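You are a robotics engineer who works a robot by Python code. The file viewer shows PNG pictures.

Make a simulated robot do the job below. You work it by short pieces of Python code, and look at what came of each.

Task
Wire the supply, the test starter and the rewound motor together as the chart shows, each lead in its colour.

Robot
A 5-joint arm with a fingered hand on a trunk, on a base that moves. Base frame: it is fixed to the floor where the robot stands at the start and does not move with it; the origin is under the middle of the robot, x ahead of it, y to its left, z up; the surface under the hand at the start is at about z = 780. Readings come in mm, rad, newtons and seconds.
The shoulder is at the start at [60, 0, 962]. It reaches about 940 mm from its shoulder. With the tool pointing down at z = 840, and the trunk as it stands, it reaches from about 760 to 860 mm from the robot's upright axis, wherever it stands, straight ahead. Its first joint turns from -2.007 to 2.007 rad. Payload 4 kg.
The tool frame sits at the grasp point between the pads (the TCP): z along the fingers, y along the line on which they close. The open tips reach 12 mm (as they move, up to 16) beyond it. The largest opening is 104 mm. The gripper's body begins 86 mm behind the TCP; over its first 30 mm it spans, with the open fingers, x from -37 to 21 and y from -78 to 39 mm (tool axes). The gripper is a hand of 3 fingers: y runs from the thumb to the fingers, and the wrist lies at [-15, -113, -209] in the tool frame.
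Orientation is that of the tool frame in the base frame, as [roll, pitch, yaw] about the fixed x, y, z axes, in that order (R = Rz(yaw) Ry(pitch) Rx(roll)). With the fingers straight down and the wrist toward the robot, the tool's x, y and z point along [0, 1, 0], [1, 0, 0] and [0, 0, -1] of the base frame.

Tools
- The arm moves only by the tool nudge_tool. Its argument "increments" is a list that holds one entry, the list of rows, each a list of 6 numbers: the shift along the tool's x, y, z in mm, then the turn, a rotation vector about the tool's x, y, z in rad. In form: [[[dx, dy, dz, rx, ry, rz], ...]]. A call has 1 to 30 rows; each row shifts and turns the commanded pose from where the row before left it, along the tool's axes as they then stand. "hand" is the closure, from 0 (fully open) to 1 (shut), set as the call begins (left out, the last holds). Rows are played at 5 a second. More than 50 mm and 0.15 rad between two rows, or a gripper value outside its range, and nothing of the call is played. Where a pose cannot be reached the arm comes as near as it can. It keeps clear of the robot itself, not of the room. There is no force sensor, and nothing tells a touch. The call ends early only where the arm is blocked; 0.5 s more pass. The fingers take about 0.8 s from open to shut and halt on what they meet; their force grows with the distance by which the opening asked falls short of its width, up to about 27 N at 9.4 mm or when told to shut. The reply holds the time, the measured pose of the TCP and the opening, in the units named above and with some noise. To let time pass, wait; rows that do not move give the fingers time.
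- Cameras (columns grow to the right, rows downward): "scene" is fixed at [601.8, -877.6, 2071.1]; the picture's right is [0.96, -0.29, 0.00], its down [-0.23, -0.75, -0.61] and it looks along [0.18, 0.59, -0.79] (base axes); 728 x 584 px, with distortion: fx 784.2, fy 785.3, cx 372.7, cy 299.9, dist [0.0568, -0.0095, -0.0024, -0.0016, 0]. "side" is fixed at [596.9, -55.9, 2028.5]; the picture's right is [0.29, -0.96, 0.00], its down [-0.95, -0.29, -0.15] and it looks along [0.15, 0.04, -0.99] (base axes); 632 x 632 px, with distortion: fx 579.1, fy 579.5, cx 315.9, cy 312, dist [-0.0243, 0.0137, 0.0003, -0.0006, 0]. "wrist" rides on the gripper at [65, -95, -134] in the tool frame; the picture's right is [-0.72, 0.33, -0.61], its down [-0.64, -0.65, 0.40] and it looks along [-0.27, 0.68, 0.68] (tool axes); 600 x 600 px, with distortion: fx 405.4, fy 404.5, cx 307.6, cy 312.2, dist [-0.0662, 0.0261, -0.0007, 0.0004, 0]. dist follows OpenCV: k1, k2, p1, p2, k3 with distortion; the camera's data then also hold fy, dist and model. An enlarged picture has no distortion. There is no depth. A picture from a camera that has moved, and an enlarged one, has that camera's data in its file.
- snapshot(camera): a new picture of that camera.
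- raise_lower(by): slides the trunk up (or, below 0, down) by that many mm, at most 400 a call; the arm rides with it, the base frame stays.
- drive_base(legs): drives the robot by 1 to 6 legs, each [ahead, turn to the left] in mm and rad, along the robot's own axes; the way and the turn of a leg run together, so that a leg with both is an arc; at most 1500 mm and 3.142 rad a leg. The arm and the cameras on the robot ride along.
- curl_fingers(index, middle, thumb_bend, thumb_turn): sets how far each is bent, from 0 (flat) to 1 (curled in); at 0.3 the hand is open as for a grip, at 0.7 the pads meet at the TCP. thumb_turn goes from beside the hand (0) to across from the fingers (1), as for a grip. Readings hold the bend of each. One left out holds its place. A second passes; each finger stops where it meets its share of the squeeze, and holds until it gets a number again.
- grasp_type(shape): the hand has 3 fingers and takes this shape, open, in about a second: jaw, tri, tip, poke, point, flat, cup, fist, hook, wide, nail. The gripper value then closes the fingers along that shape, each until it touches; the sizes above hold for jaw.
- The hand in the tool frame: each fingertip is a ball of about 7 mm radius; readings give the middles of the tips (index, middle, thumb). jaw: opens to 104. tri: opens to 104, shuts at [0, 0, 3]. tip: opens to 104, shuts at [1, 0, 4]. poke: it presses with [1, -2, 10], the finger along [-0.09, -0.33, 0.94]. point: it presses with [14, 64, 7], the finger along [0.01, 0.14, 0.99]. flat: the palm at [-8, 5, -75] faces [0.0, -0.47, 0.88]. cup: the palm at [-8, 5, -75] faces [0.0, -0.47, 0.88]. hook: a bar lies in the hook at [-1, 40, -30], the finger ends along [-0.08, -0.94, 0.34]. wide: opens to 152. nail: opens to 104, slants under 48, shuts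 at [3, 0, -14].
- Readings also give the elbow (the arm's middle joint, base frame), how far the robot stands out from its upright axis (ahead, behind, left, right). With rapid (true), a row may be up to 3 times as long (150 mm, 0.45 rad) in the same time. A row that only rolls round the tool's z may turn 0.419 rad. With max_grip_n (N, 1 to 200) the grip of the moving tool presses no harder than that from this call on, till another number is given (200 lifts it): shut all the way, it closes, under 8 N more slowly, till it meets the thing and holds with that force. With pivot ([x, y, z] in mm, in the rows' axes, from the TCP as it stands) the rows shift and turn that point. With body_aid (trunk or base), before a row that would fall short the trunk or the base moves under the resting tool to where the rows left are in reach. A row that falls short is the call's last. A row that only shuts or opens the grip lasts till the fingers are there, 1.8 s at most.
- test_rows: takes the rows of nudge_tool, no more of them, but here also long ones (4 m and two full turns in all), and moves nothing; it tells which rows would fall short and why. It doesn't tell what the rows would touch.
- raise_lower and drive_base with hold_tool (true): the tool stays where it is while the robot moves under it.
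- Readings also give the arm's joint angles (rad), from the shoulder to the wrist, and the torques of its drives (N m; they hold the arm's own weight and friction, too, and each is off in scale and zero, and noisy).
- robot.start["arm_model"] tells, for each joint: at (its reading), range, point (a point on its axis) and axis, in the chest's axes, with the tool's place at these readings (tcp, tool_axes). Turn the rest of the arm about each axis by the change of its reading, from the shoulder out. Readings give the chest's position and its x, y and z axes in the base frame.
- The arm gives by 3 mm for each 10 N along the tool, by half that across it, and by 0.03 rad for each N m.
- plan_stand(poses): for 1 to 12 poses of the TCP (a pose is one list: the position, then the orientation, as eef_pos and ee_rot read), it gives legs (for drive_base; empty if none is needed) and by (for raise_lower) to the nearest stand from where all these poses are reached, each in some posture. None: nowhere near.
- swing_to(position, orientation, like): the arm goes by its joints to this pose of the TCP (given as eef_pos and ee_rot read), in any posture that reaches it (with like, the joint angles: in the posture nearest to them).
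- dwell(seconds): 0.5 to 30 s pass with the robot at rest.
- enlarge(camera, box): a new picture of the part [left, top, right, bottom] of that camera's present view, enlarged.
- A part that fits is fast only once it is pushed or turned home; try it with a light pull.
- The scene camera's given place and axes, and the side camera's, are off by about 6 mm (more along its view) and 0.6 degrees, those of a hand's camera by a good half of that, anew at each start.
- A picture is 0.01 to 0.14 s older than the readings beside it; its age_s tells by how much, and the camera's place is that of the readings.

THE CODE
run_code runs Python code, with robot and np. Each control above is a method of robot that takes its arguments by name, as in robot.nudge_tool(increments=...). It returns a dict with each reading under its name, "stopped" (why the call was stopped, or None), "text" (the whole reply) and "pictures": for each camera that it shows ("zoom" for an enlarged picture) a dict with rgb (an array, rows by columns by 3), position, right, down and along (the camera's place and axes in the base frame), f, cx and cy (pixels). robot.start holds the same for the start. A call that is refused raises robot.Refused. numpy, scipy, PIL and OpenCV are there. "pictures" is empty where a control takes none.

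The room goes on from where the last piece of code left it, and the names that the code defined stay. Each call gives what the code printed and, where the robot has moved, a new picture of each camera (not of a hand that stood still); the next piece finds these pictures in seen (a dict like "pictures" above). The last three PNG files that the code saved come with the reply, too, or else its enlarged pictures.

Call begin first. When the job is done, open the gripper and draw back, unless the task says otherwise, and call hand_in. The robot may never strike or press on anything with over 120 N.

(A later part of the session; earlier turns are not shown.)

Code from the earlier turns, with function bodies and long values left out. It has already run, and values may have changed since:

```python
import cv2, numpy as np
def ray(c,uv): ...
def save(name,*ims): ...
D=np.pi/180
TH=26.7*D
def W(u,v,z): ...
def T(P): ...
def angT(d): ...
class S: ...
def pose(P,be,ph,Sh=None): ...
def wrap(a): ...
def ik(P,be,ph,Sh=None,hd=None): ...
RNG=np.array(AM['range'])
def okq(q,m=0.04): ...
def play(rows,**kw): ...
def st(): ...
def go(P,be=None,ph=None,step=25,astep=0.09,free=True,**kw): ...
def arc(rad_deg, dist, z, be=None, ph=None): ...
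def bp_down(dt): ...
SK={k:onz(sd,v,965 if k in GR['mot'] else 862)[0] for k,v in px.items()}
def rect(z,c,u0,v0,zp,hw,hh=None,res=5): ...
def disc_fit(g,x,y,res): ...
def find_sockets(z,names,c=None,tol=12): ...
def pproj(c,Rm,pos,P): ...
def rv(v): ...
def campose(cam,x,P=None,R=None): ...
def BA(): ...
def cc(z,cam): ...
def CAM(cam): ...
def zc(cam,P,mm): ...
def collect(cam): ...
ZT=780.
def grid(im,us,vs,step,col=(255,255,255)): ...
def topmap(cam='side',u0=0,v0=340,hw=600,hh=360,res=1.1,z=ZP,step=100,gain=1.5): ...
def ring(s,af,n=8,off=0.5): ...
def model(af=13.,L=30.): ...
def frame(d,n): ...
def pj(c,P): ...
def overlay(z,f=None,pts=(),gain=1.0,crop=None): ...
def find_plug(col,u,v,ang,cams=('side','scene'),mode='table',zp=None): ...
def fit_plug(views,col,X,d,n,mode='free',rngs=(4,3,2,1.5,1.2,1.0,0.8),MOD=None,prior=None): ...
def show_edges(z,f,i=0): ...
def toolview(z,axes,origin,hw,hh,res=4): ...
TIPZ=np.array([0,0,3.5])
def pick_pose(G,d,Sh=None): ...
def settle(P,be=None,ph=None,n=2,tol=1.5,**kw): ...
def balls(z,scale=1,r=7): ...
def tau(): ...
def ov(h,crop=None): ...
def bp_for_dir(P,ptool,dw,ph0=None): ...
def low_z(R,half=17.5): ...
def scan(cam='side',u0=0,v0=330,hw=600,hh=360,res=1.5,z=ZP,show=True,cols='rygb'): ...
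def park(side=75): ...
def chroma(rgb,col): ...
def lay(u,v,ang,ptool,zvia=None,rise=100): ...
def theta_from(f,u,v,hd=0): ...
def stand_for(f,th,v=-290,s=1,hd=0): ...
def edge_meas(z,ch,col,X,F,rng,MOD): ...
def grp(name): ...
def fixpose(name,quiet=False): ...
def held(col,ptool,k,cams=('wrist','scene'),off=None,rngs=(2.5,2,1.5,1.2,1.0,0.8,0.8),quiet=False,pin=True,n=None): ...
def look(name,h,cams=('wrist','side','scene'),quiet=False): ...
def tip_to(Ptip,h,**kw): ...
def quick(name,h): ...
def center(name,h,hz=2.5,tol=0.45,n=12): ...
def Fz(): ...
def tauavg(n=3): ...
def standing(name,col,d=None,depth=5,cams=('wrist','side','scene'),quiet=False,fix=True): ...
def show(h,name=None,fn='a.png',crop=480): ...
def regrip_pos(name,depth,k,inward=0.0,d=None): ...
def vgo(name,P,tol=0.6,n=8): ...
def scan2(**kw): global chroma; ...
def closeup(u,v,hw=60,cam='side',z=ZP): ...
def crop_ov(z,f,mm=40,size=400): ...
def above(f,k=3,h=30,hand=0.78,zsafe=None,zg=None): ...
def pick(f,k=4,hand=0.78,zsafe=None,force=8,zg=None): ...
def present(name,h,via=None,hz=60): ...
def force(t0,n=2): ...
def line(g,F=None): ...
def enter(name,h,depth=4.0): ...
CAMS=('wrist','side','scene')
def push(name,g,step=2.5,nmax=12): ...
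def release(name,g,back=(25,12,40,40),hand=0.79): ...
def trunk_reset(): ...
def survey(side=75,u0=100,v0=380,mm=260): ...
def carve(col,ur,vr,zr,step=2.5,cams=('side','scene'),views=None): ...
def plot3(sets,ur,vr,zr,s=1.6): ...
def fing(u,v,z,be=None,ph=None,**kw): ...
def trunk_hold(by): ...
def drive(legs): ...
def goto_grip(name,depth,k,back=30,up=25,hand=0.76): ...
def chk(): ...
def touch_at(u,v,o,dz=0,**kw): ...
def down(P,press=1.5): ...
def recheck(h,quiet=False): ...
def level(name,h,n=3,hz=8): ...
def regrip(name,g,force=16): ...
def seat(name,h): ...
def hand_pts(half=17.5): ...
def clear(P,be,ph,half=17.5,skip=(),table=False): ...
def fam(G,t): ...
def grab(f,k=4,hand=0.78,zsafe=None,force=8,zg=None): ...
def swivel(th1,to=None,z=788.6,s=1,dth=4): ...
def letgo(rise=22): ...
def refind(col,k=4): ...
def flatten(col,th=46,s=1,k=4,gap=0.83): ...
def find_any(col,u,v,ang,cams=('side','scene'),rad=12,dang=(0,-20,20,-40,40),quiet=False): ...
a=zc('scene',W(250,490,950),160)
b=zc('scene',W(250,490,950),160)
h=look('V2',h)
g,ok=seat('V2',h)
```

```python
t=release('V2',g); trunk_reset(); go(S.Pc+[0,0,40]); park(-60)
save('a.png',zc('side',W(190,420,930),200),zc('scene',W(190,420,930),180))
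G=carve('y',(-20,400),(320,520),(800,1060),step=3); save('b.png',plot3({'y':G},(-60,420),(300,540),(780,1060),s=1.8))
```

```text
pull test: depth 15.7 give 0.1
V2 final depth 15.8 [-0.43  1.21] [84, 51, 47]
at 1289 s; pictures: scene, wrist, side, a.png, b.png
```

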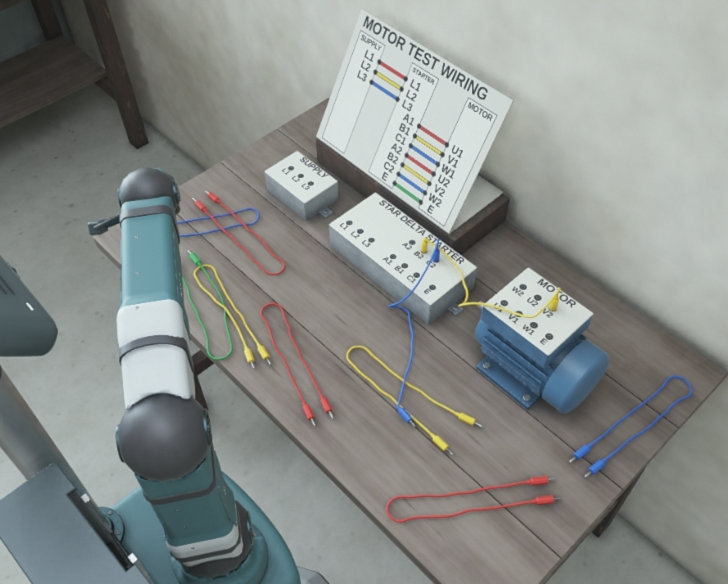

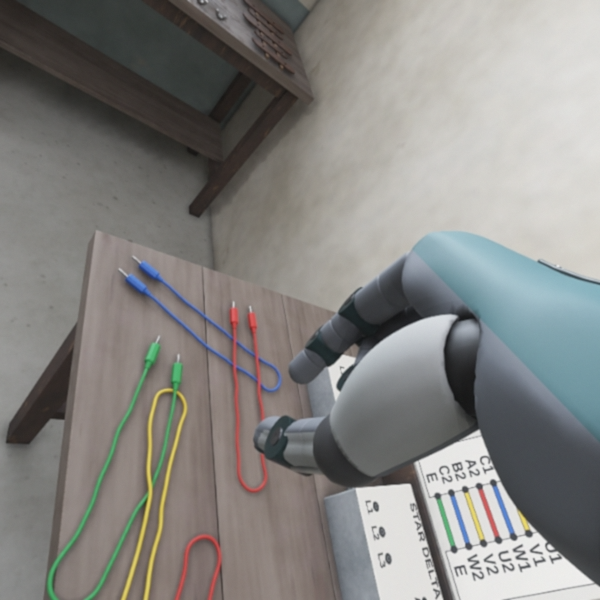

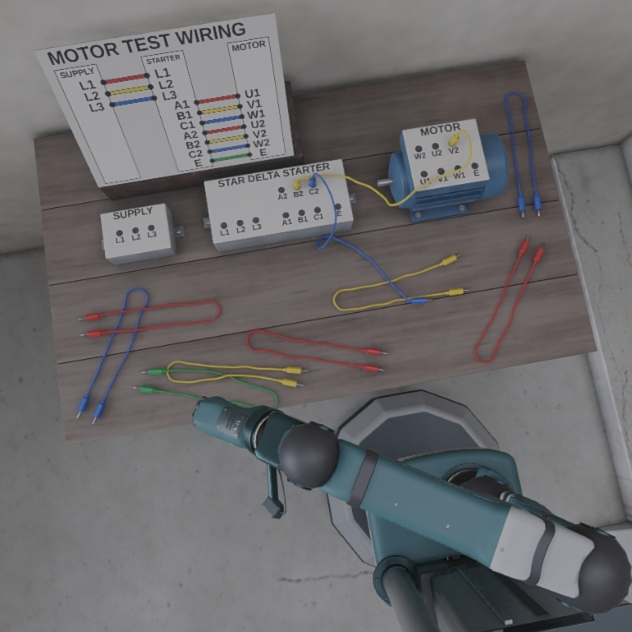

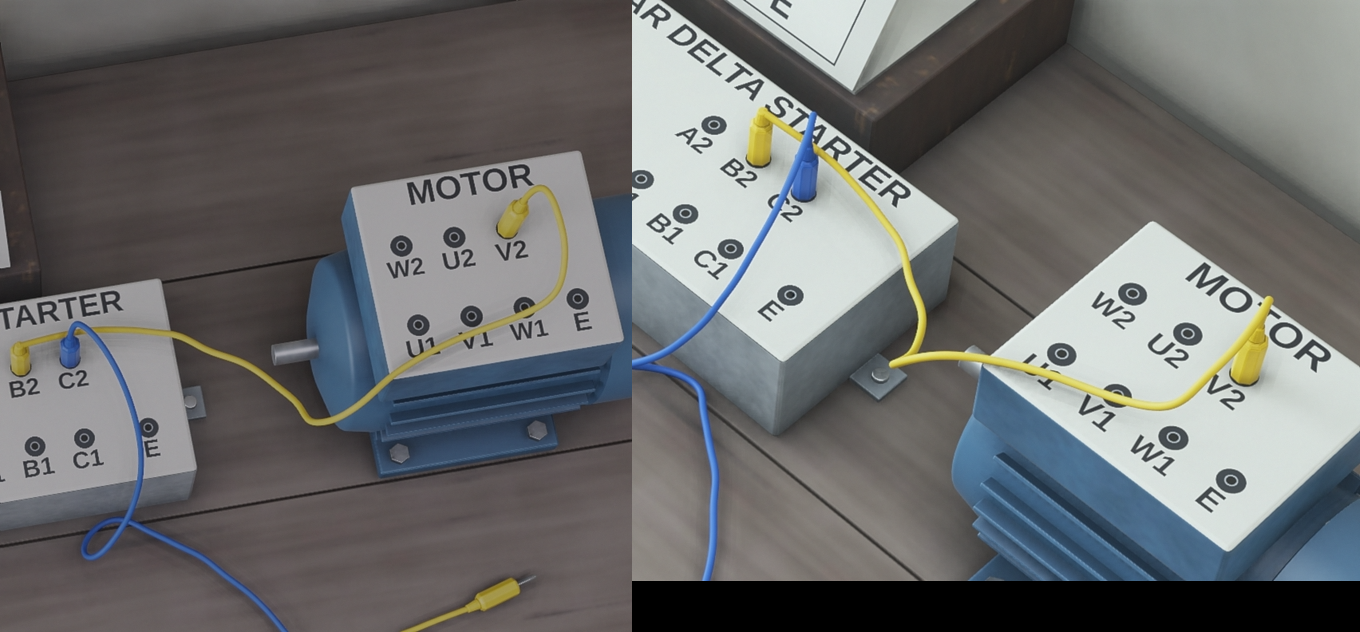

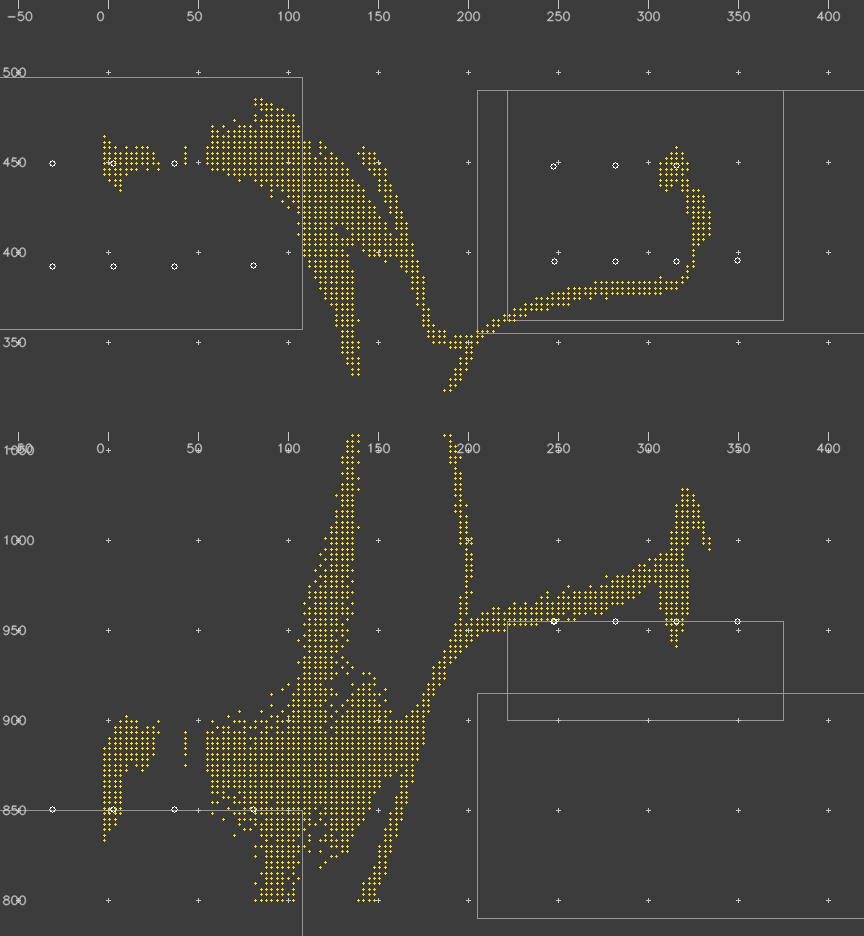

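```python
arc(0,560,1100,138*D,0)
for P in (W(303,382,975),W(285,400,1045),W(260,500,1045),W(240,560,990)): print(ik(P,138*D,0),clear(P,138*D,0))
go(W(303,382,1040),138*D,0,hand=0.7); settle(W(303,382,1015))
vs=[zc('wrist',W(303,382,982),50),zc('scene',W(303,382,982),60)]
save('a.png',*[overlay(z,pts=[W(303,382,982),W(303,382,972)]) for z in vs])
G=carve('y',(280,325),(360,400),(955,1010),step=1.5,views=vs)
for u in (290,300,310): m=abs(G[:,0]-u)<2; print(u,G[m].mean(0) if m.any() else None,G[m].std(0) if m.any() else None)
```

```text
[0.14 0.35 0.   1.59 0.   0.47 0.  ] [('tbox', 7.0, 1), ('V2', 25.6, 4), ('motor', 48.1, 0)]
[0.1  0.36 0.   1.37 0.   0.68 0.  ] [('V2', 55.9, 0), ('tbox', 77.0, 1), ('motor', 115.7, 0)]
[0.06 0.75 0.   0.76 0.   0.9  0.  ] [('V2', 71.1, 1), ('tbox', 77.0, 1), ('motor', 121.6, 1)]
None [('tbox', 52.5, 1), ('V2', 96.2, 6), ('motor', 102.1, 1)]
290 None None
300 [300.28 380.58 980.11] [0.75 2.94 4.57]
310 [309.91 381.88 986.41] [1.2  1.93 3.33]
at 1296 s; pictures: scene, wrist, side, a.png
```

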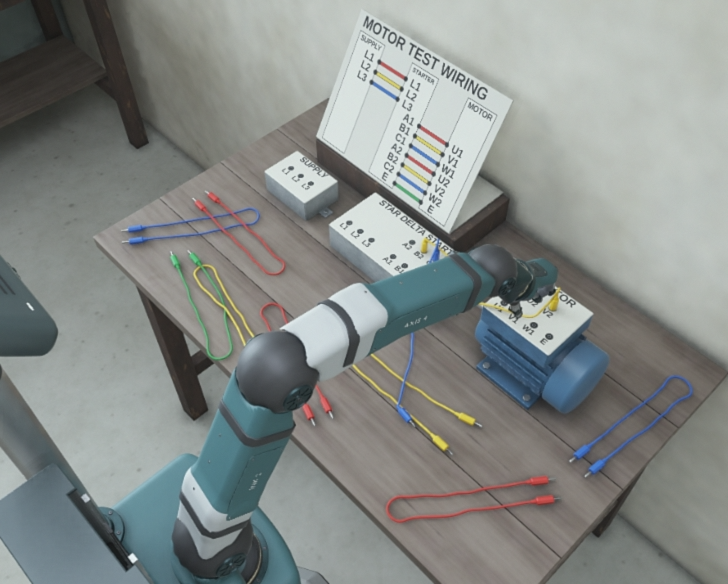

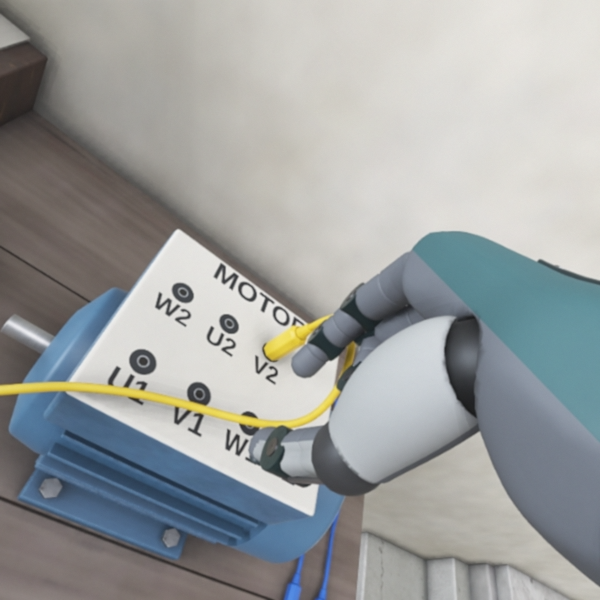

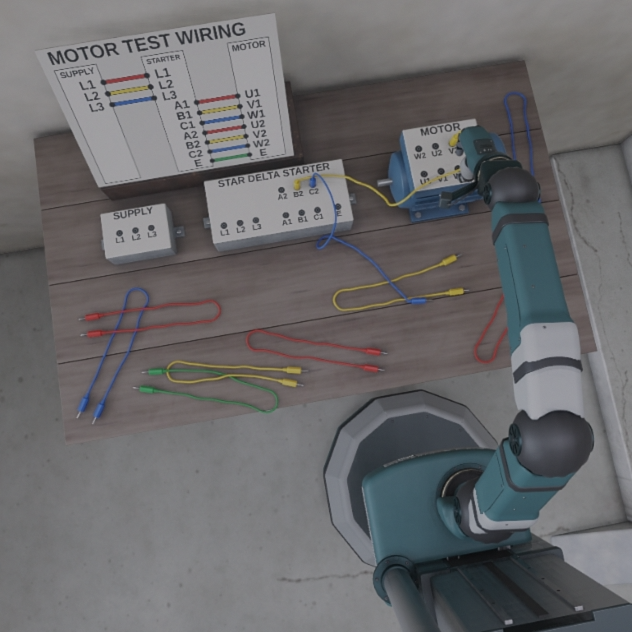

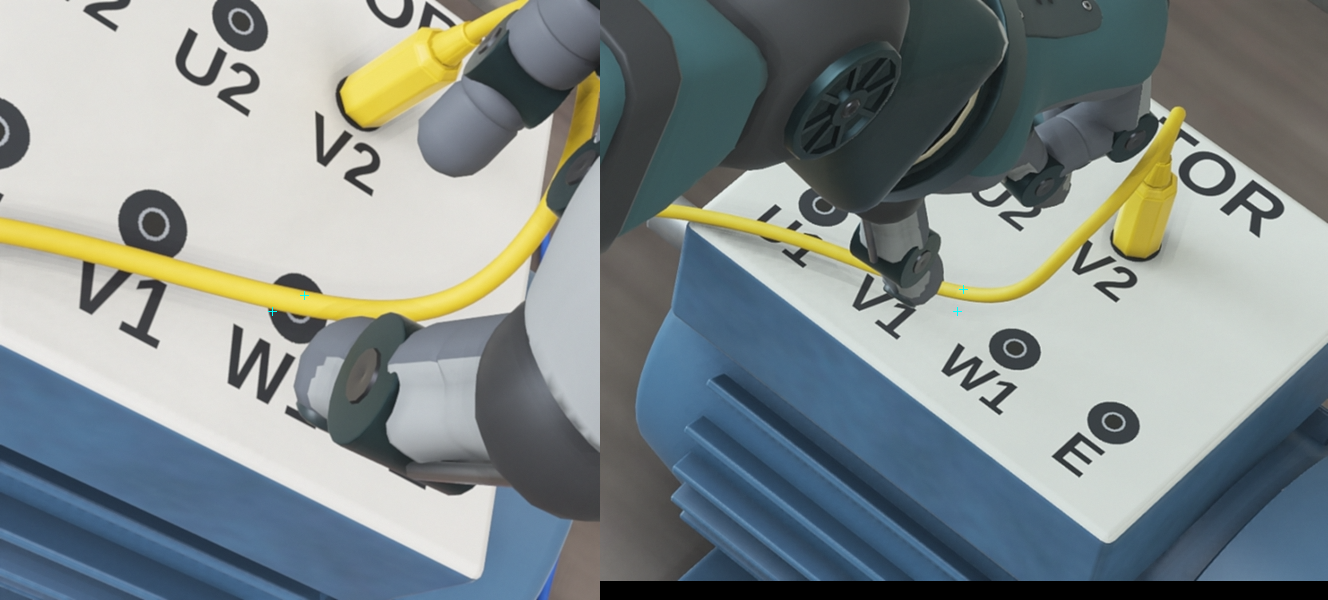

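```python
go(W(299,381,985),step=10); go(W(299,381,971),step=5); play([[0]*6]*5,hand=1.0,max_grip_n=5); print(S.w); a=zc('wrist',S.P,50)
go(W(292,385,1005),step=8); go(W(275,410,1035),step=10); b=zc('scene',W(260,440,980),140); print(S.w)
go(W(255,470,1030),step=12); c=zc('scene',W(260,440,980),140)
print(ik(W(235,530,1000),125*D,0))
save('a.png',a,b,c)
```

```text
0.0
0.0
[0.02 0.68 0.   1.09 0.   0.41 0.  ]
at 1305 s; pictures: scene, wrist, side
```

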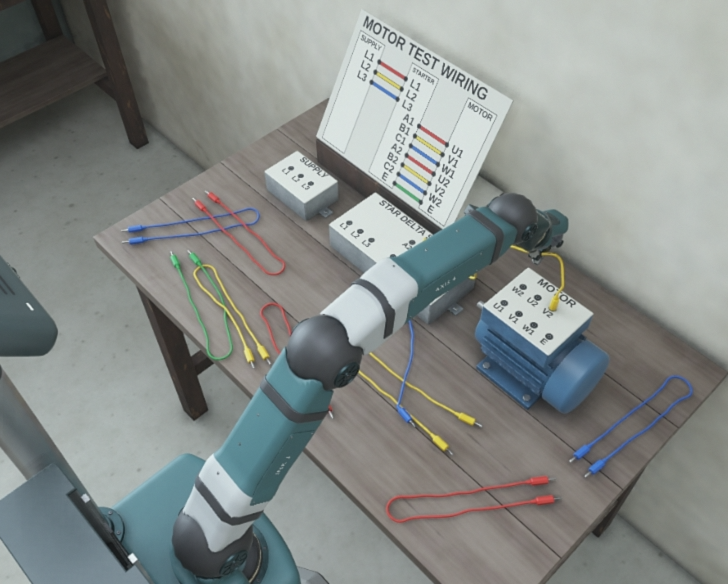

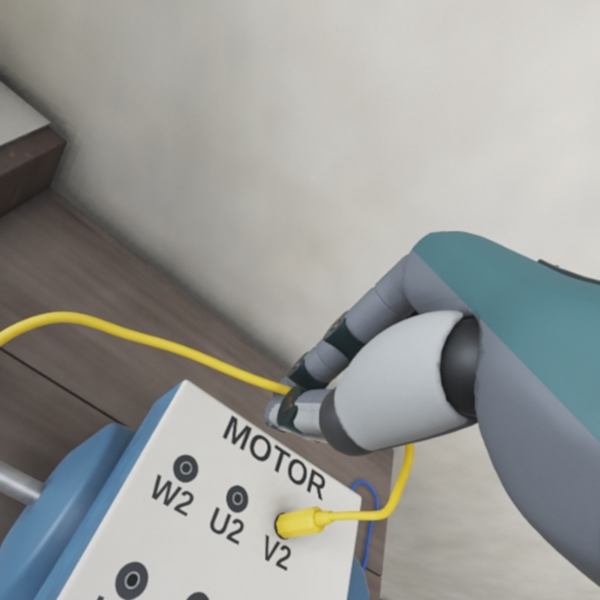

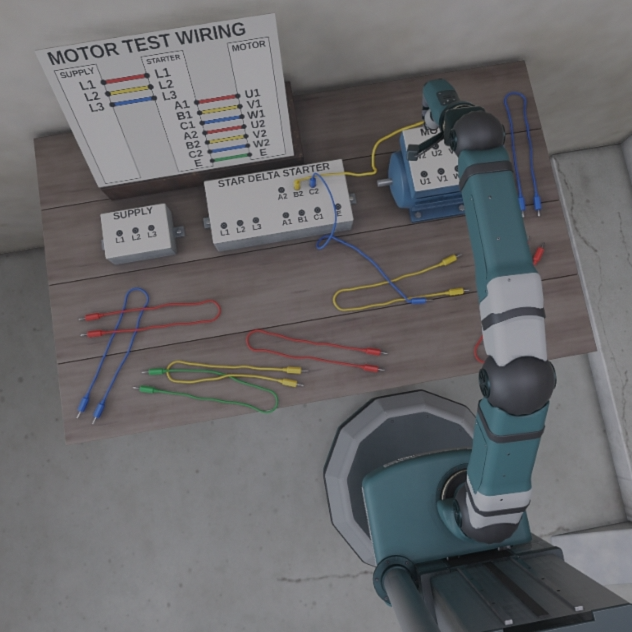

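```python
for P in (W(255,530,1000),W(258,535,965)): print(ik(P,125*D,0),clear(P,125*D,0))
go(W(255,530,1005),125*D,0,step=12); go(W(258,537,968),step=10)
play([[0]*6]*3,hand=0.7); go(W(258,540,1060),step=15); go(W(250,380,1100)); park(-60)
save('b.png',zc('side',W(190,450,930),200),zc('scene',W(190,450,930),180))
```

```text
[0.05 0.68 0.   1.09 0.   0.41 0.  ] [('tbox', 35.5, 1), ('V2', 66.4, 6), ('motor', 90.0, 1)]
[0.05 0.72 0.   1.13 0.   0.33 0.  ] [('tbox', 14.5, 3), ('V2', 52.3, 6), ('motor', 64.9, 1)]
at 1318 s; pictures: scene, wrist, side, b.png
```

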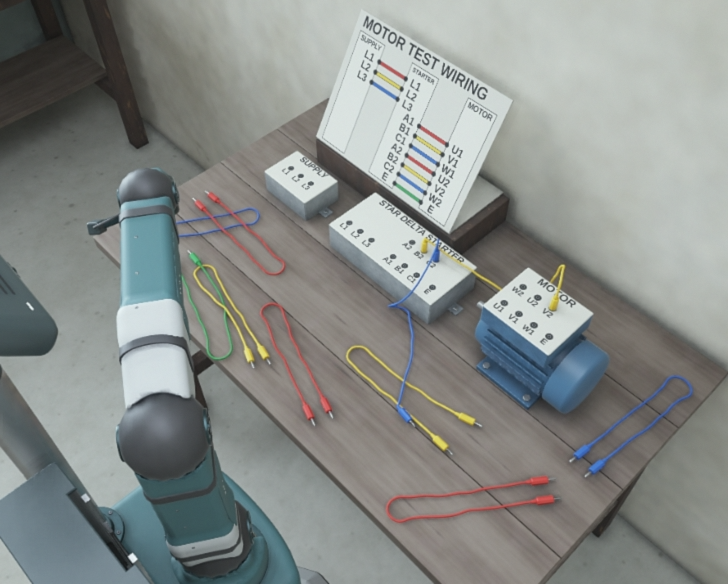

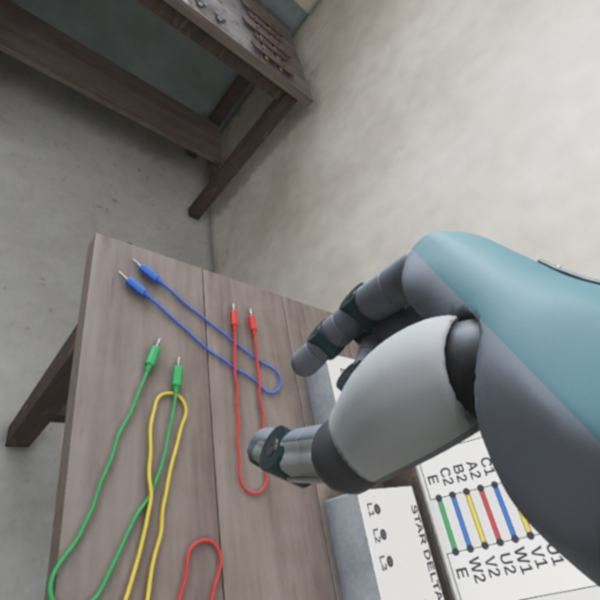

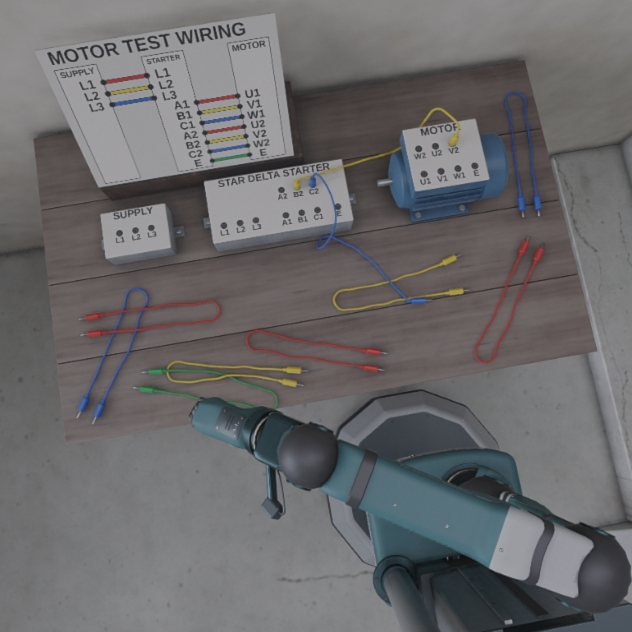

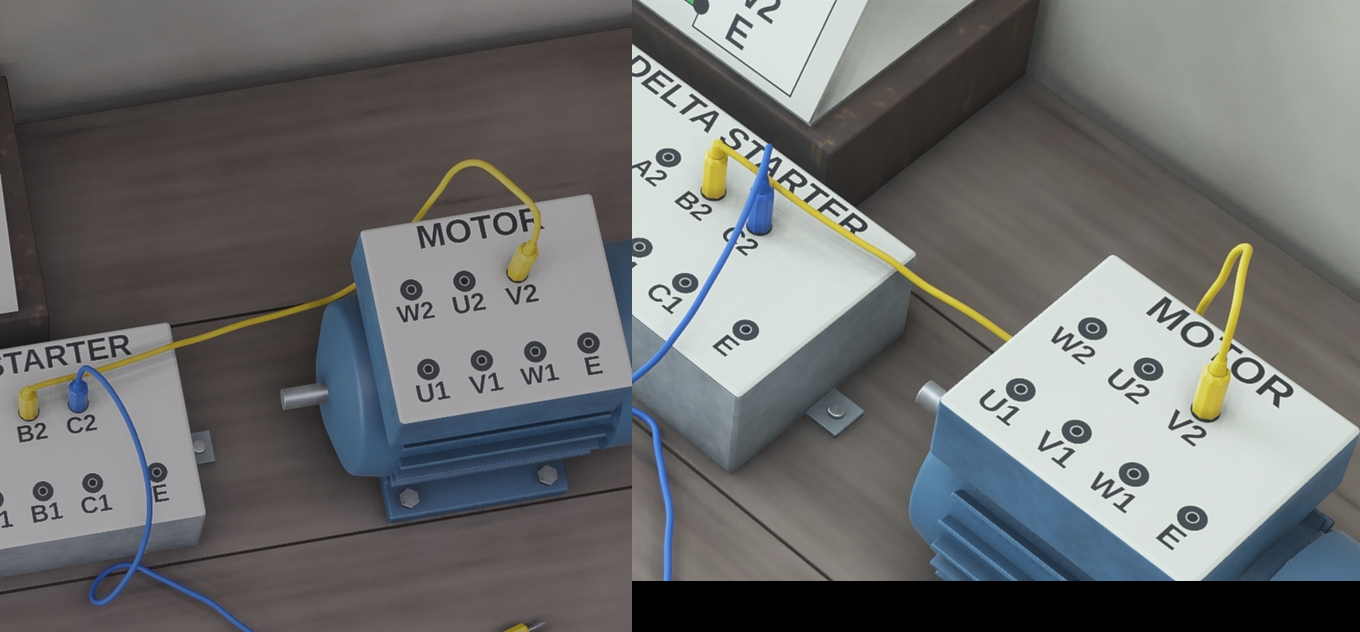

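```python
park(60)
f1=find_any('r',103,83,108); f2=find_any('r',91,49,109)
def lay_opts(u,v,ang,pt,Sh=None):
    Pp=W(u,v,795); out=[]
    for ph0 in np.arange(-160,161,10)*D:
        for be in np.arange(120,215,5)*D:
            def hd(ph): return wrap(angT(pose(Pp,be,ph)@pt)*D-ang*D)
            a,b=hd(ph0-5*D),hd(ph0+5*D)
            if a*b>0 or abs(a-b)>1: continue
            ph=ph0-5*D+10*D*a/(a-b); R=pose(Pp,be,ph)
            if not okq(ik(Pp,be,ph)): continue
            pitch=np.degrees(np.arcsin((R@pt)[2])); yt=np.degrees(np.arcsin(R[2,1])); hz=-low_z(R)+(R@TIPZ)[2]
            out.append((abs(pitch)*0.3+hz,be/D,ph/D,pitch,yt,hz))
    return np.array(sorted(out))
for f in (f1,f2):
    P,be,ph,pt=pick_pose(f['C'],f['d']); print(be/D,ph/D,pt,ik(P,be,ph))
P,be,ph,pt=pick_pose(f1['C'],f1['d'])
for ang in (-50,-70,-90,-120):
    o=lay_opts(40,140,ang,pt); print(ang); print(o[o[:,2]>0][:2]); print(o[o[:,2]<0][:2])
fd,im=scan2(); print(fd); save('b.png',im)
```

```text
r C [105.6   81.97 786.5 ] ang 108.2 [83, 71] 152 med 0.06
r C [ 93.98  48.02 786.5 ] ang 109.1 [83, 40] 121 med 0.04
133.50943791087545 44.35863570131407 [-0.86  0.   -0.51] [-0.27  0.06  0.    2.83  0.   -0.56  0.77]
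129.9707738542298 50.8497785609854 [-0.8   0.01 -0.59] [-0.33  0.07  0.    2.94  0.   -0.74  0.89]
-50
[]
[[ 18.39 205.   -90.42   0.09 -32.87  18.36]
 [ 19.32 210.   -90.36  -4.67 -31.23  17.92]]
-70
[]
[[  15.51  210.   -112.51    0.54  -21.6    15.35]
 [  17.54  205.   -112.34    4.44  -24.64   16.21]]
-90
[]
[[  15.85  210.   -136.81    9.56  -13.29   12.98]
 [  17.8   205.   -135.8    11.79  -17.65   14.26]]
-120
[]
[[  24.2   190.   -164.6    24.1   -27.3    16.97]
 [  25.39  185.   -162.2    23.8   -32.21   18.25]]
[('r', 477.2, 251.2, 37.0), ('r', -478.3, 259.0, -91.0), ('r', 506.0, 230.0, 37.0), ('r', -477.8, 221.6, -87.0), ('r', 103.4, 82.9, 108.0), ('r', 91.4, 49.0, 109.0), ('y', 377.1, 526.6, -142.0), ('y', 5.6, 480.5, -169.0), ('y', 306.9, 251.8, 74.0), ('y', 306.9, 180.3, 92.0), ('y', -70.8, 72.1, 103.0), ('y', -84.0, 47.7, 111.0), ('g', -358.1, 118.6, -84.0), ('g', -382.1, 84.0, -73.0), ('b', 496.1, 352.8, -174.0), ('b', 531.8, 349.3, -173.0), ('b', 222.6, 174.3, 97.0), ('b', -520.5, 76.4, -149.0), ('b', -489.2, 58.6, -147.0)]
at 1324 s; pictures: scene, wrist, side, b.png
```

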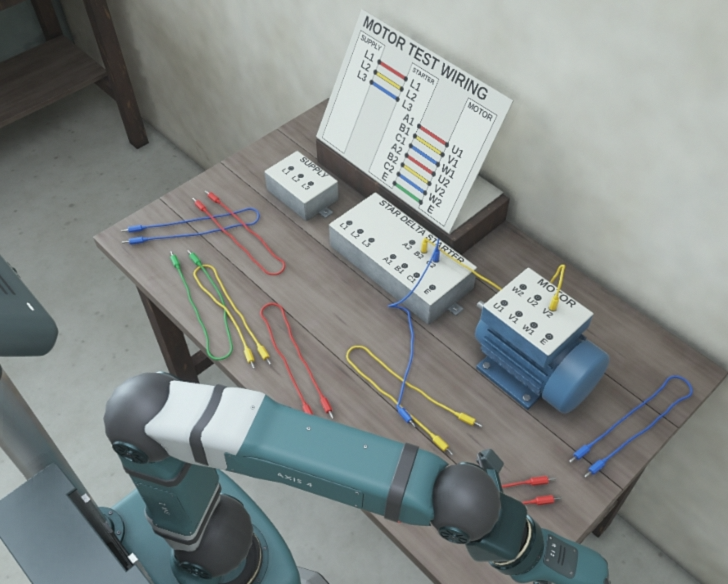

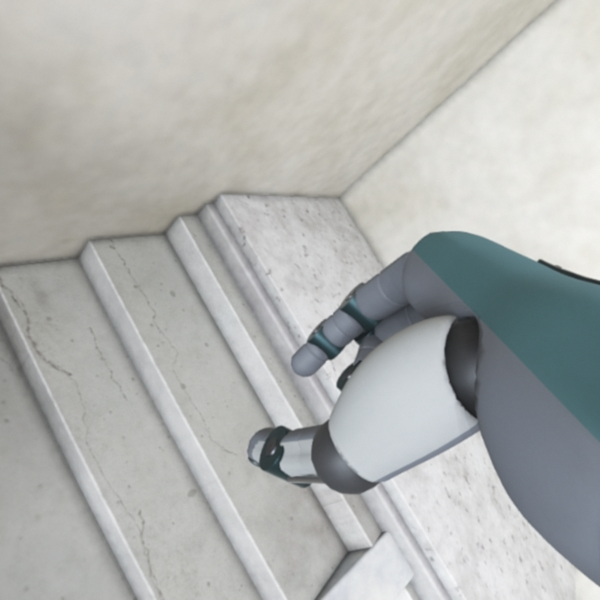

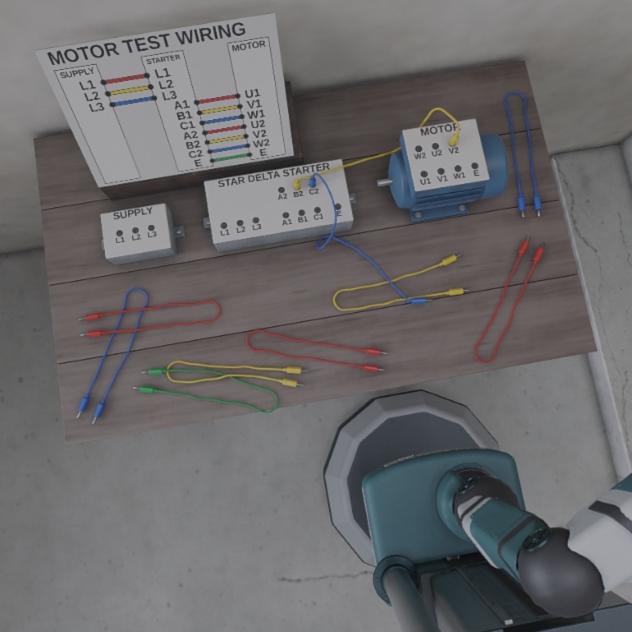

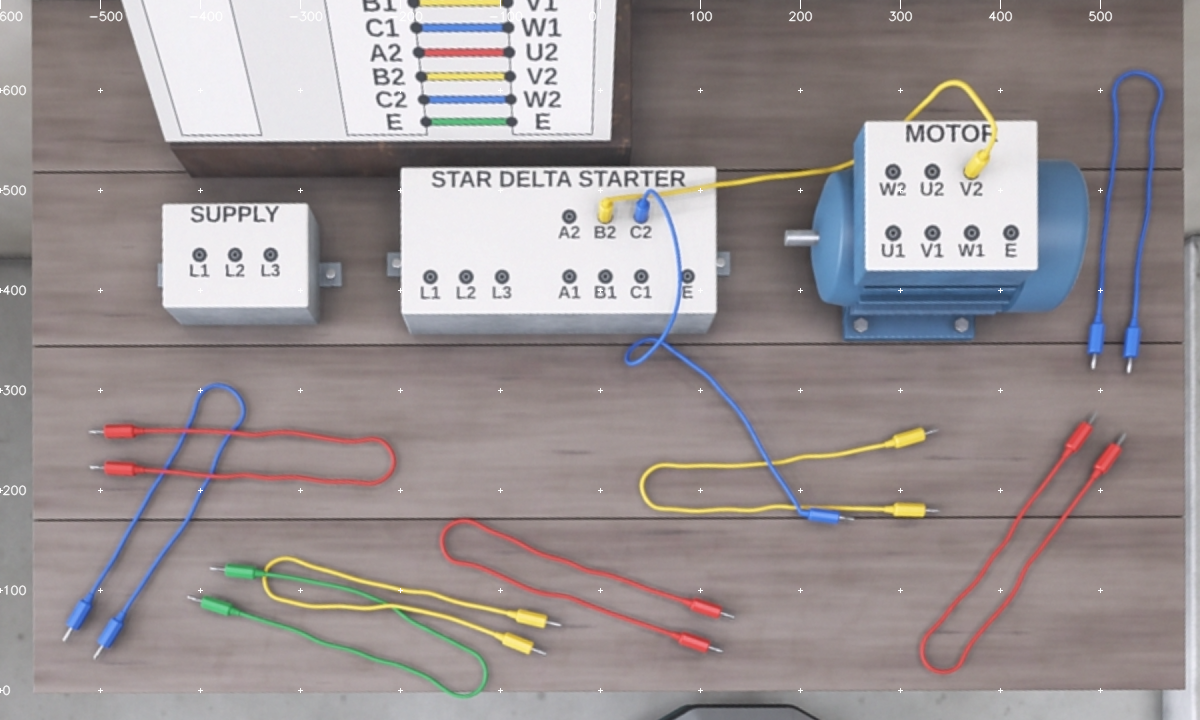

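```python
print(RNG)
for bu,bv in ((233,-300),(100,-330),(0,-330),(50,-380)):
    print(bu,bv,theta_from(f1,bu,bv),theta_from(f2,bu,bv))
```

```text
[[-1.95  1.95]
 [-0.31  2.71]
 [ 0.    0.  ]
 [ 0.03  2.57]
 [ 0.    0.  ]
 [-2.01  2.01]
 [-3.    3.  ]]
233 -300 (np.float64(-30.41827602983736), np.float64(-1.0), array([-0.27,  0.06,  0.  ,  2.83,  0.  , -0.56,  0.77])) (np.float64(-36.40845338023745), np.float64(-1.0), array([-0.33,  0.07,  0.  ,  2.95,  0.  , -0.74,  0.89]))
100 -330 (np.float64(-10.238296640904224), np.float64(-1.0), array([ 0.09,  0.02,  0.  ,  2.68,  0.  , -0.23,  0.29])) (np.float64(-12.046602033605126), np.float64(-1.0), array([ 0.07, -0.07,  0.  ,  2.79,  0.  , -0.26,  0.34]))
0 -330 (np.float64(0.5765257105987844), np.float64(-1.0), array([ 0.33,  0.06,  0.  ,  2.6 ,  0.  , -0.16, -0.02])) (np.float64(-0.015510143333007317), np.float64(-1.0), array([ 0.33, -0.03,  0.  ,  2.71,  0.  , -0.18,  0.  ]))
50 -380 (np.float64(-5.623830099320758), np.float64(-1.0), array([ 0.19,  0.14,  0.  ,  2.5 ,  0.  , -0.15,  0.16])) (np.float64(-6.797117698360099), np.float64(-1.0), array([ 0.18,  0.06,  0.  ,  2.61,  0.  , -0.19,  0.2 ]))
at 1324 s; pictures: none, as the robot has not moved
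```

```python
def lay2(u,v,ang,pt,sign=None,zvia=835,rise=90,via=None):
    o=lay_opts(u,v,ang,pt)
    if sign is not None: o=o[np.sign(o[:,2])==sign]
    for row in o:
        be,ph=row[1]*D,row[2]*D; Pp=W(u,v,795); R=pose(Pp,be,ph); Pp=W(u,v,0)-R@TIPZ; Pp[2]=ZT-low_z(R,14)+1.5
        c=clear(Pp,be,ph)
        if c[0][1]>15 and okq(ik(Pp+[0,0,rise],be,ph),0.02) and okq(ik(Pp,be,ph),0.02): break
    else: raise Exception('no lay pose')
    print('lay',row.round(1),c)
    go([S.Pc[0],S.Pc[1],zvia],step=12)
    if via is not None: go(W(via[0],via[1],zvia),(S.be+be)/2,(S.ph+ph)/2,step=12,astep=0.11)
    go([Pp[0],Pp[1],zvia],be,ph,step=12,astep=0.11); chk()
    go(Pp+[0,0,10],step=12); go(Pp,step=5); print('at release w',S.w,S.err)
    play([[0]*6]*3,hand=0.78); go(S.Pc+[0,0,25],step=8); go(S.Pc+[0,0,rise-25])
play([[0]*6],hand=0.78); arc(0,500,1100,135*D,0); drive([[-110,0]]); st()
print(theta_from(f1,*T(S.C)[:2]))
f=f1; h=pick(f,2); save('a.png',h['pre'],*ov(h))
lay2(-20,205,-75,h['pt'],sign=-1,via=(70,150))
go(W(120,150,950),140*D,0,astep=0.13); park(50)
fd,im=scan2(u0=50,v0=170,hw=280,hh=170); print(fd); save('b.png',im)
```

```text
TCP(uvz) [ 235.05  148.41 1099.6 ] radial 1.9 be 135.0 ph -0.1 w 20.7 q [ 0.04 -0.1   1.82  0.64  0.  ] base [ 233.51 -410.82  962.3 ] hd -0.1 t 1330.6
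(np.float64(-26.15650115882097), np.float64(-1.0), array([-0.21,  0.25,  0.  ,  2.48,  0.  , -0.35,  0.68]))
pick theta -26.4 s -1.0 be 135.7 ph 39.5 q [-0.21  0.25  0.    2.47  0.   -0.35  0.69]
wrist check [0.12 1.26 0.  ] [41] dy 1.1
down err [-1.56 -0.48  1.46] Fz 4.1
lifted 7.8 [[1.5, 9.9, 3.8], [-9.7, -2.9, -54.5], [-0.5, -15.0, 2.5]]
held: theta -34.2 pt [-0.83  0.   -0.56] k 0.3 off [-3.47 -0.73  5.12] tt [-29.38  -0.72  -8.96] [44] 39 dil [-0.02]
lay [  22.4  195.  -119.3   16.8  -28.7   17.3] [('starter', 126.5, 6), ('B2', 211.1, 13), ('C2', 220.8, 1)]
at release w 6.6 [-0.7  -0.09  1.09]
[('r', 33.6, 241.9, 6.0), ('r', 92.5, 48.6, 108.0), ('y', 307.2, 251.8, 73.0), ('y', 307.0, 180.3, 92.0), ('y', -70.3, 72.0, 103.0), ('y', -83.8, 47.6, 111.0), ('b', 222.1, 174.4, 97.0)]
at 1366 s; pictures: scene, wrist, side, a.png, b.png
```

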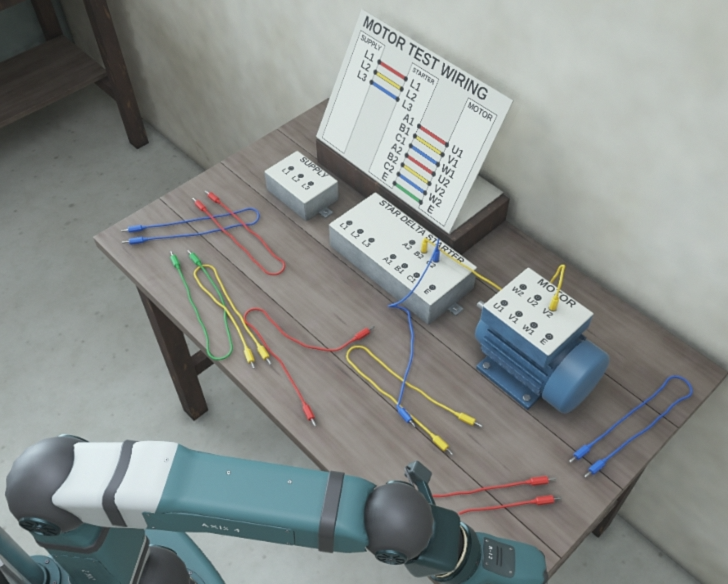

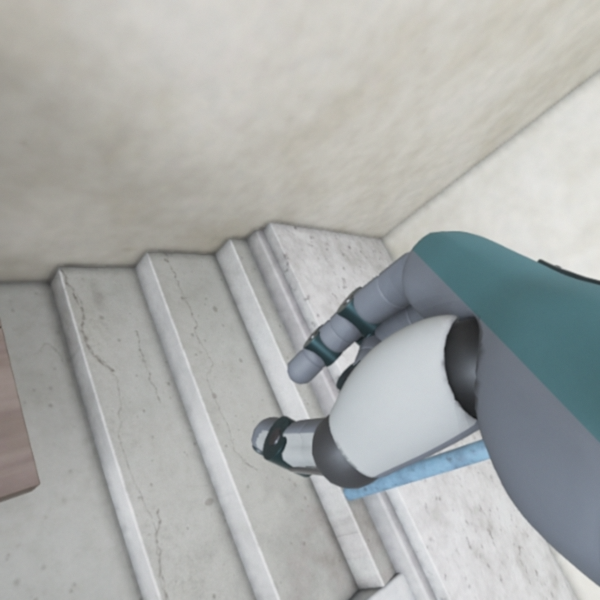

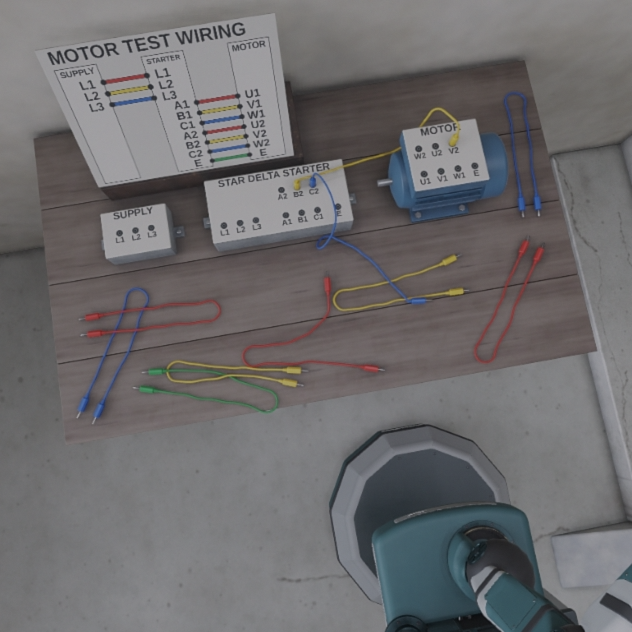

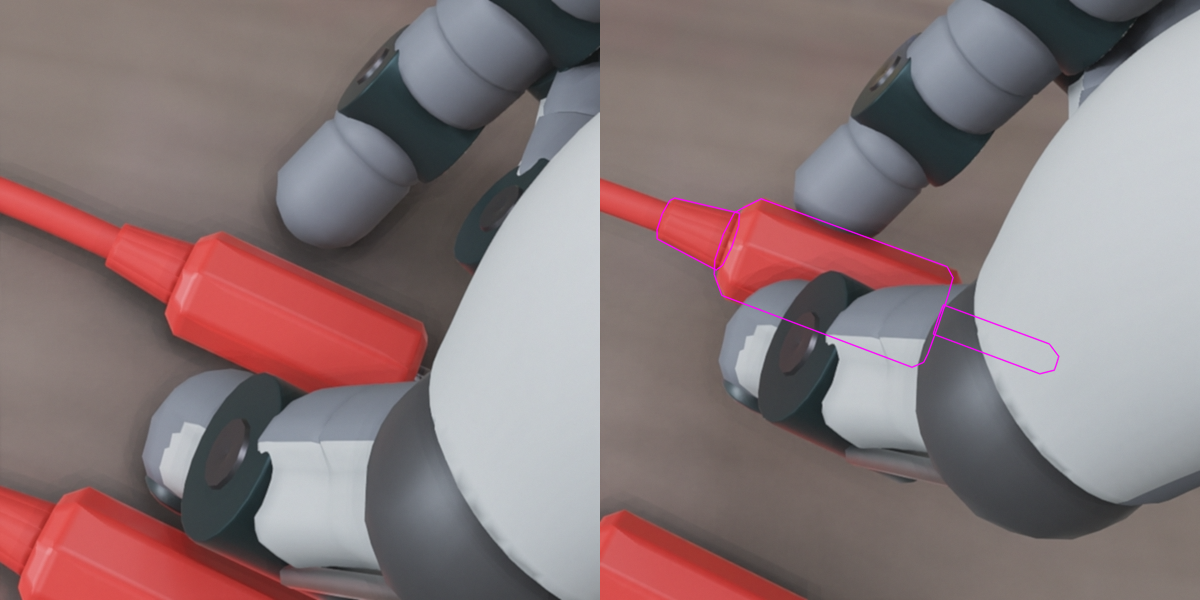

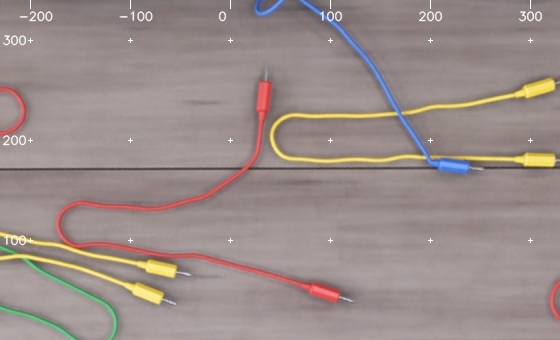

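```python
print({k:v for k,v in S.r.items() if 'stand' in k or 'out' in k})
arc(-70,480,1130,135*D,0); drive([[110,0]]); drive([[0,-np.pi/2]]); st()
print({k:v for k,v in S.r.items() if 'stand' in k or 'out' in k})
```

```text
{"joints allow a turn about the tool's z of": [0.0, 0.0], 'stands out': [401.0, 286.0, 326.0, 410.0]}
TCP(uvz) [ 438.34  161.57 1132.7 ] radial 19.4 be 134.9 ph -0.3 w 21.9 q [-1.18 -0.16  1.78  0.74 -0.  ] base [ 233.54 -299.92  962.4 ] hd 87.1 t 1377.5
{'stands out': [286.0, 286.0, 492.0, 326.0]}
at 1378 s; pictures: scene, wrist, side
```

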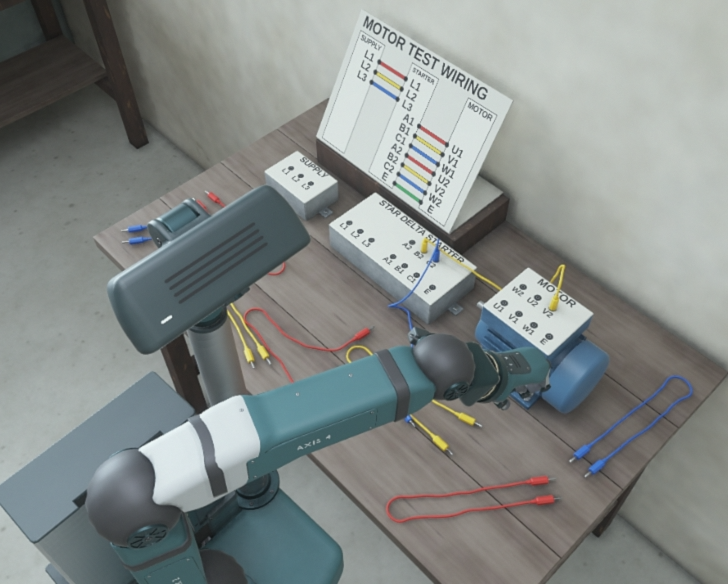

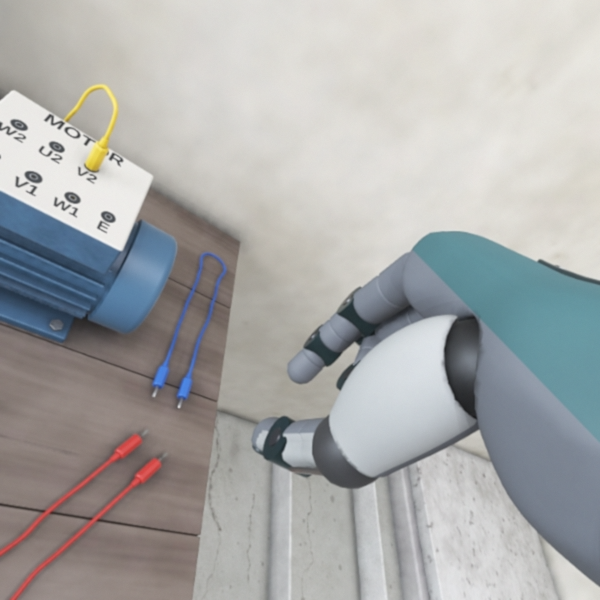

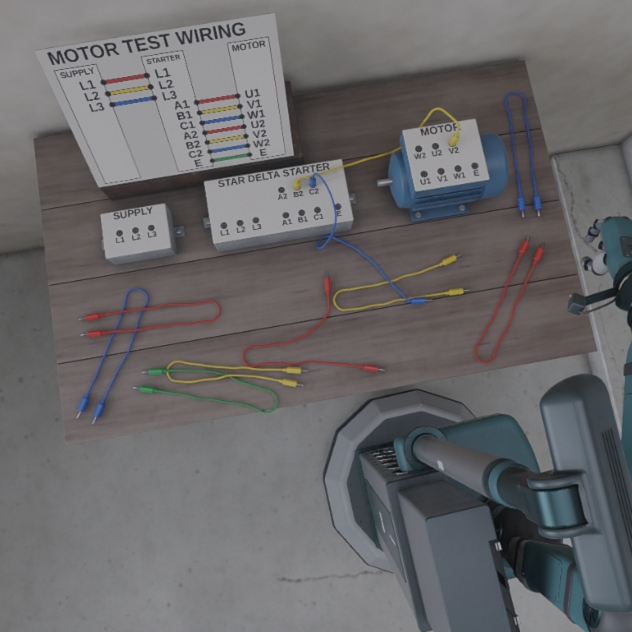

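```python
def slide(u,v=-300):
    # roll along the table (heading about +90) so that the base axis comes to u, steering gently toward v
    c=T(S.C); du=u-c[0]
    if abs(du)<10: return
    want=90-np.degrees(np.clip((v-c[1])/du,-0.08,0.08)) if abs(du)>120 else 90
    e=wrap(TH-want*D-S.hd)
    if abs(e)>0.02: drive([[0,e]])
    drive([[du,0]]); st()
f=find_any('r',34,242,6)
for u in (-600,-550,-500,-450,-400): 
    r=theta_from(f,u,-300,90); print(u,r)
pt=np.array([.707,0,.707]); bi,fi=bp_down(pt); tt=TIPZ+35*pt
for u in (-500,-400,-300,-200,-100):
    Sh=W(u+60,-300,S.S[2]); Pt=SK['A2']-[0,0,16]; R=pose(Pt,bi,fi,Sh); P=Pt-R@tt
    S0=S.S; S.S=Sh; print(u,ik(P,bi,fi),'h %.0f'%angT(R[:,2]),clear(P,bi,fi)); S.S=S0
```

```text
r C [ 34.13 242.66 786.5 ] ang 6.2 [85, 81] 163 med 0.08
-600 (np.float64(53.453025038575156), np.float64(1.0), array([-0.71,  0.96,  0.  ,  1.38,  0.  , -0.28,  1.15]))
-550 (np.float64(61.25057448039543), np.float64(1.0), array([-0.75,  0.91,  0.  ,  1.59,  0.  , -0.54,  1.25]))
-500 None
-450 None
-400 None
-500 [-1.05  1.11  0.    0.69  0.    0.37 -1.03] h 74 [('starter', 10.7, 0), ('B2', 19.0, 1), ('chartbase', 27.0, 2)]
-400 [-1.16  0.91  0.    1.07  0.    0.19 -1.03] h 68 [('starter', 10.7, 0), ('B2', 17.1, 1), ('chartbase', 28.7, 2)]
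-300 [-1.28  0.8   0.    1.27  0.    0.1  -1.03] h 61 [('starter', 10.7, 0), ('B2', 15.0, 1), ('chartbase', 31.0, 2)]
-200 [-1.41  0.74  0.    1.38  0.    0.05 -1.03] h 53 [('starter', 10.7, 0), ('B2', 12.8, 1), ('chartbase', 33.6, 2)]
-100 [-1.54  0.72  0.    1.42  0.    0.03 -1.03] h 46 [('B2', 10.5, 1), ('starter', 10.7, 0), ('chartbase', 35.3, 0)]
at 1378 s; pictures: 1920_zoom.png, 1921_zoom.png
```

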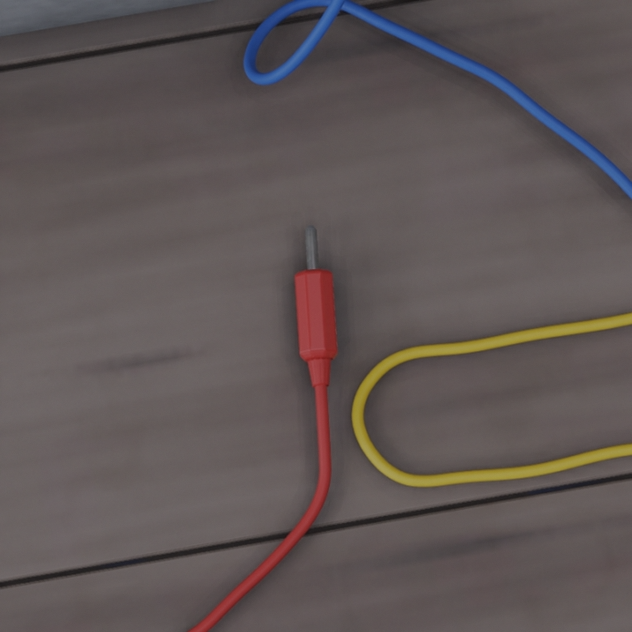

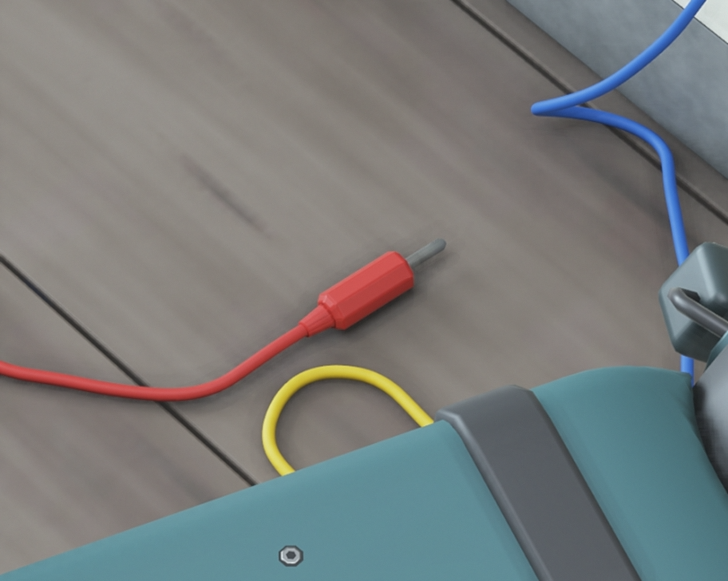

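```python
c=CAM('scene'); r_=ray(c,np.array([[138.,145.]]))[0]; print('other table leg',T(c['position']+r_*(-c['position'][2]/r_[2])))
slide(-200,-290); slide(-650,-290)
print(theta_from(f,*T(S.C)[:2],(TH-S.hd)/D))
```

```text
other table leg [-1624.72   600.7      0.  ]
TCP(uvz) [  45.04  154.76 1137.6 ] radial 23.5 be 134.8 ph -0.1 w 21.9 q [-1.18 -0.16  1.77  0.75 -0.  ] base [-193.12 -290.06  962.2 ] hd 91.4 t 1381.0
TCP(uvz) [-427.88  159.9  1140.  ] radial 21.9 be 134.9 ph -0.3 w 21.9 q [-1.18 -0.16  1.75  0.76 -0.  ] base [-653.98 -291.43  961.6 ] hd 89.7 t 1384.3
(np.float64(46.55774138030491), np.float64(1.0), array([-0.65,  1.06,  0.  ,  1.12,  0.  , -0.02,  1.05]))
at 1384 s; pictures: scene, wrist, side
```

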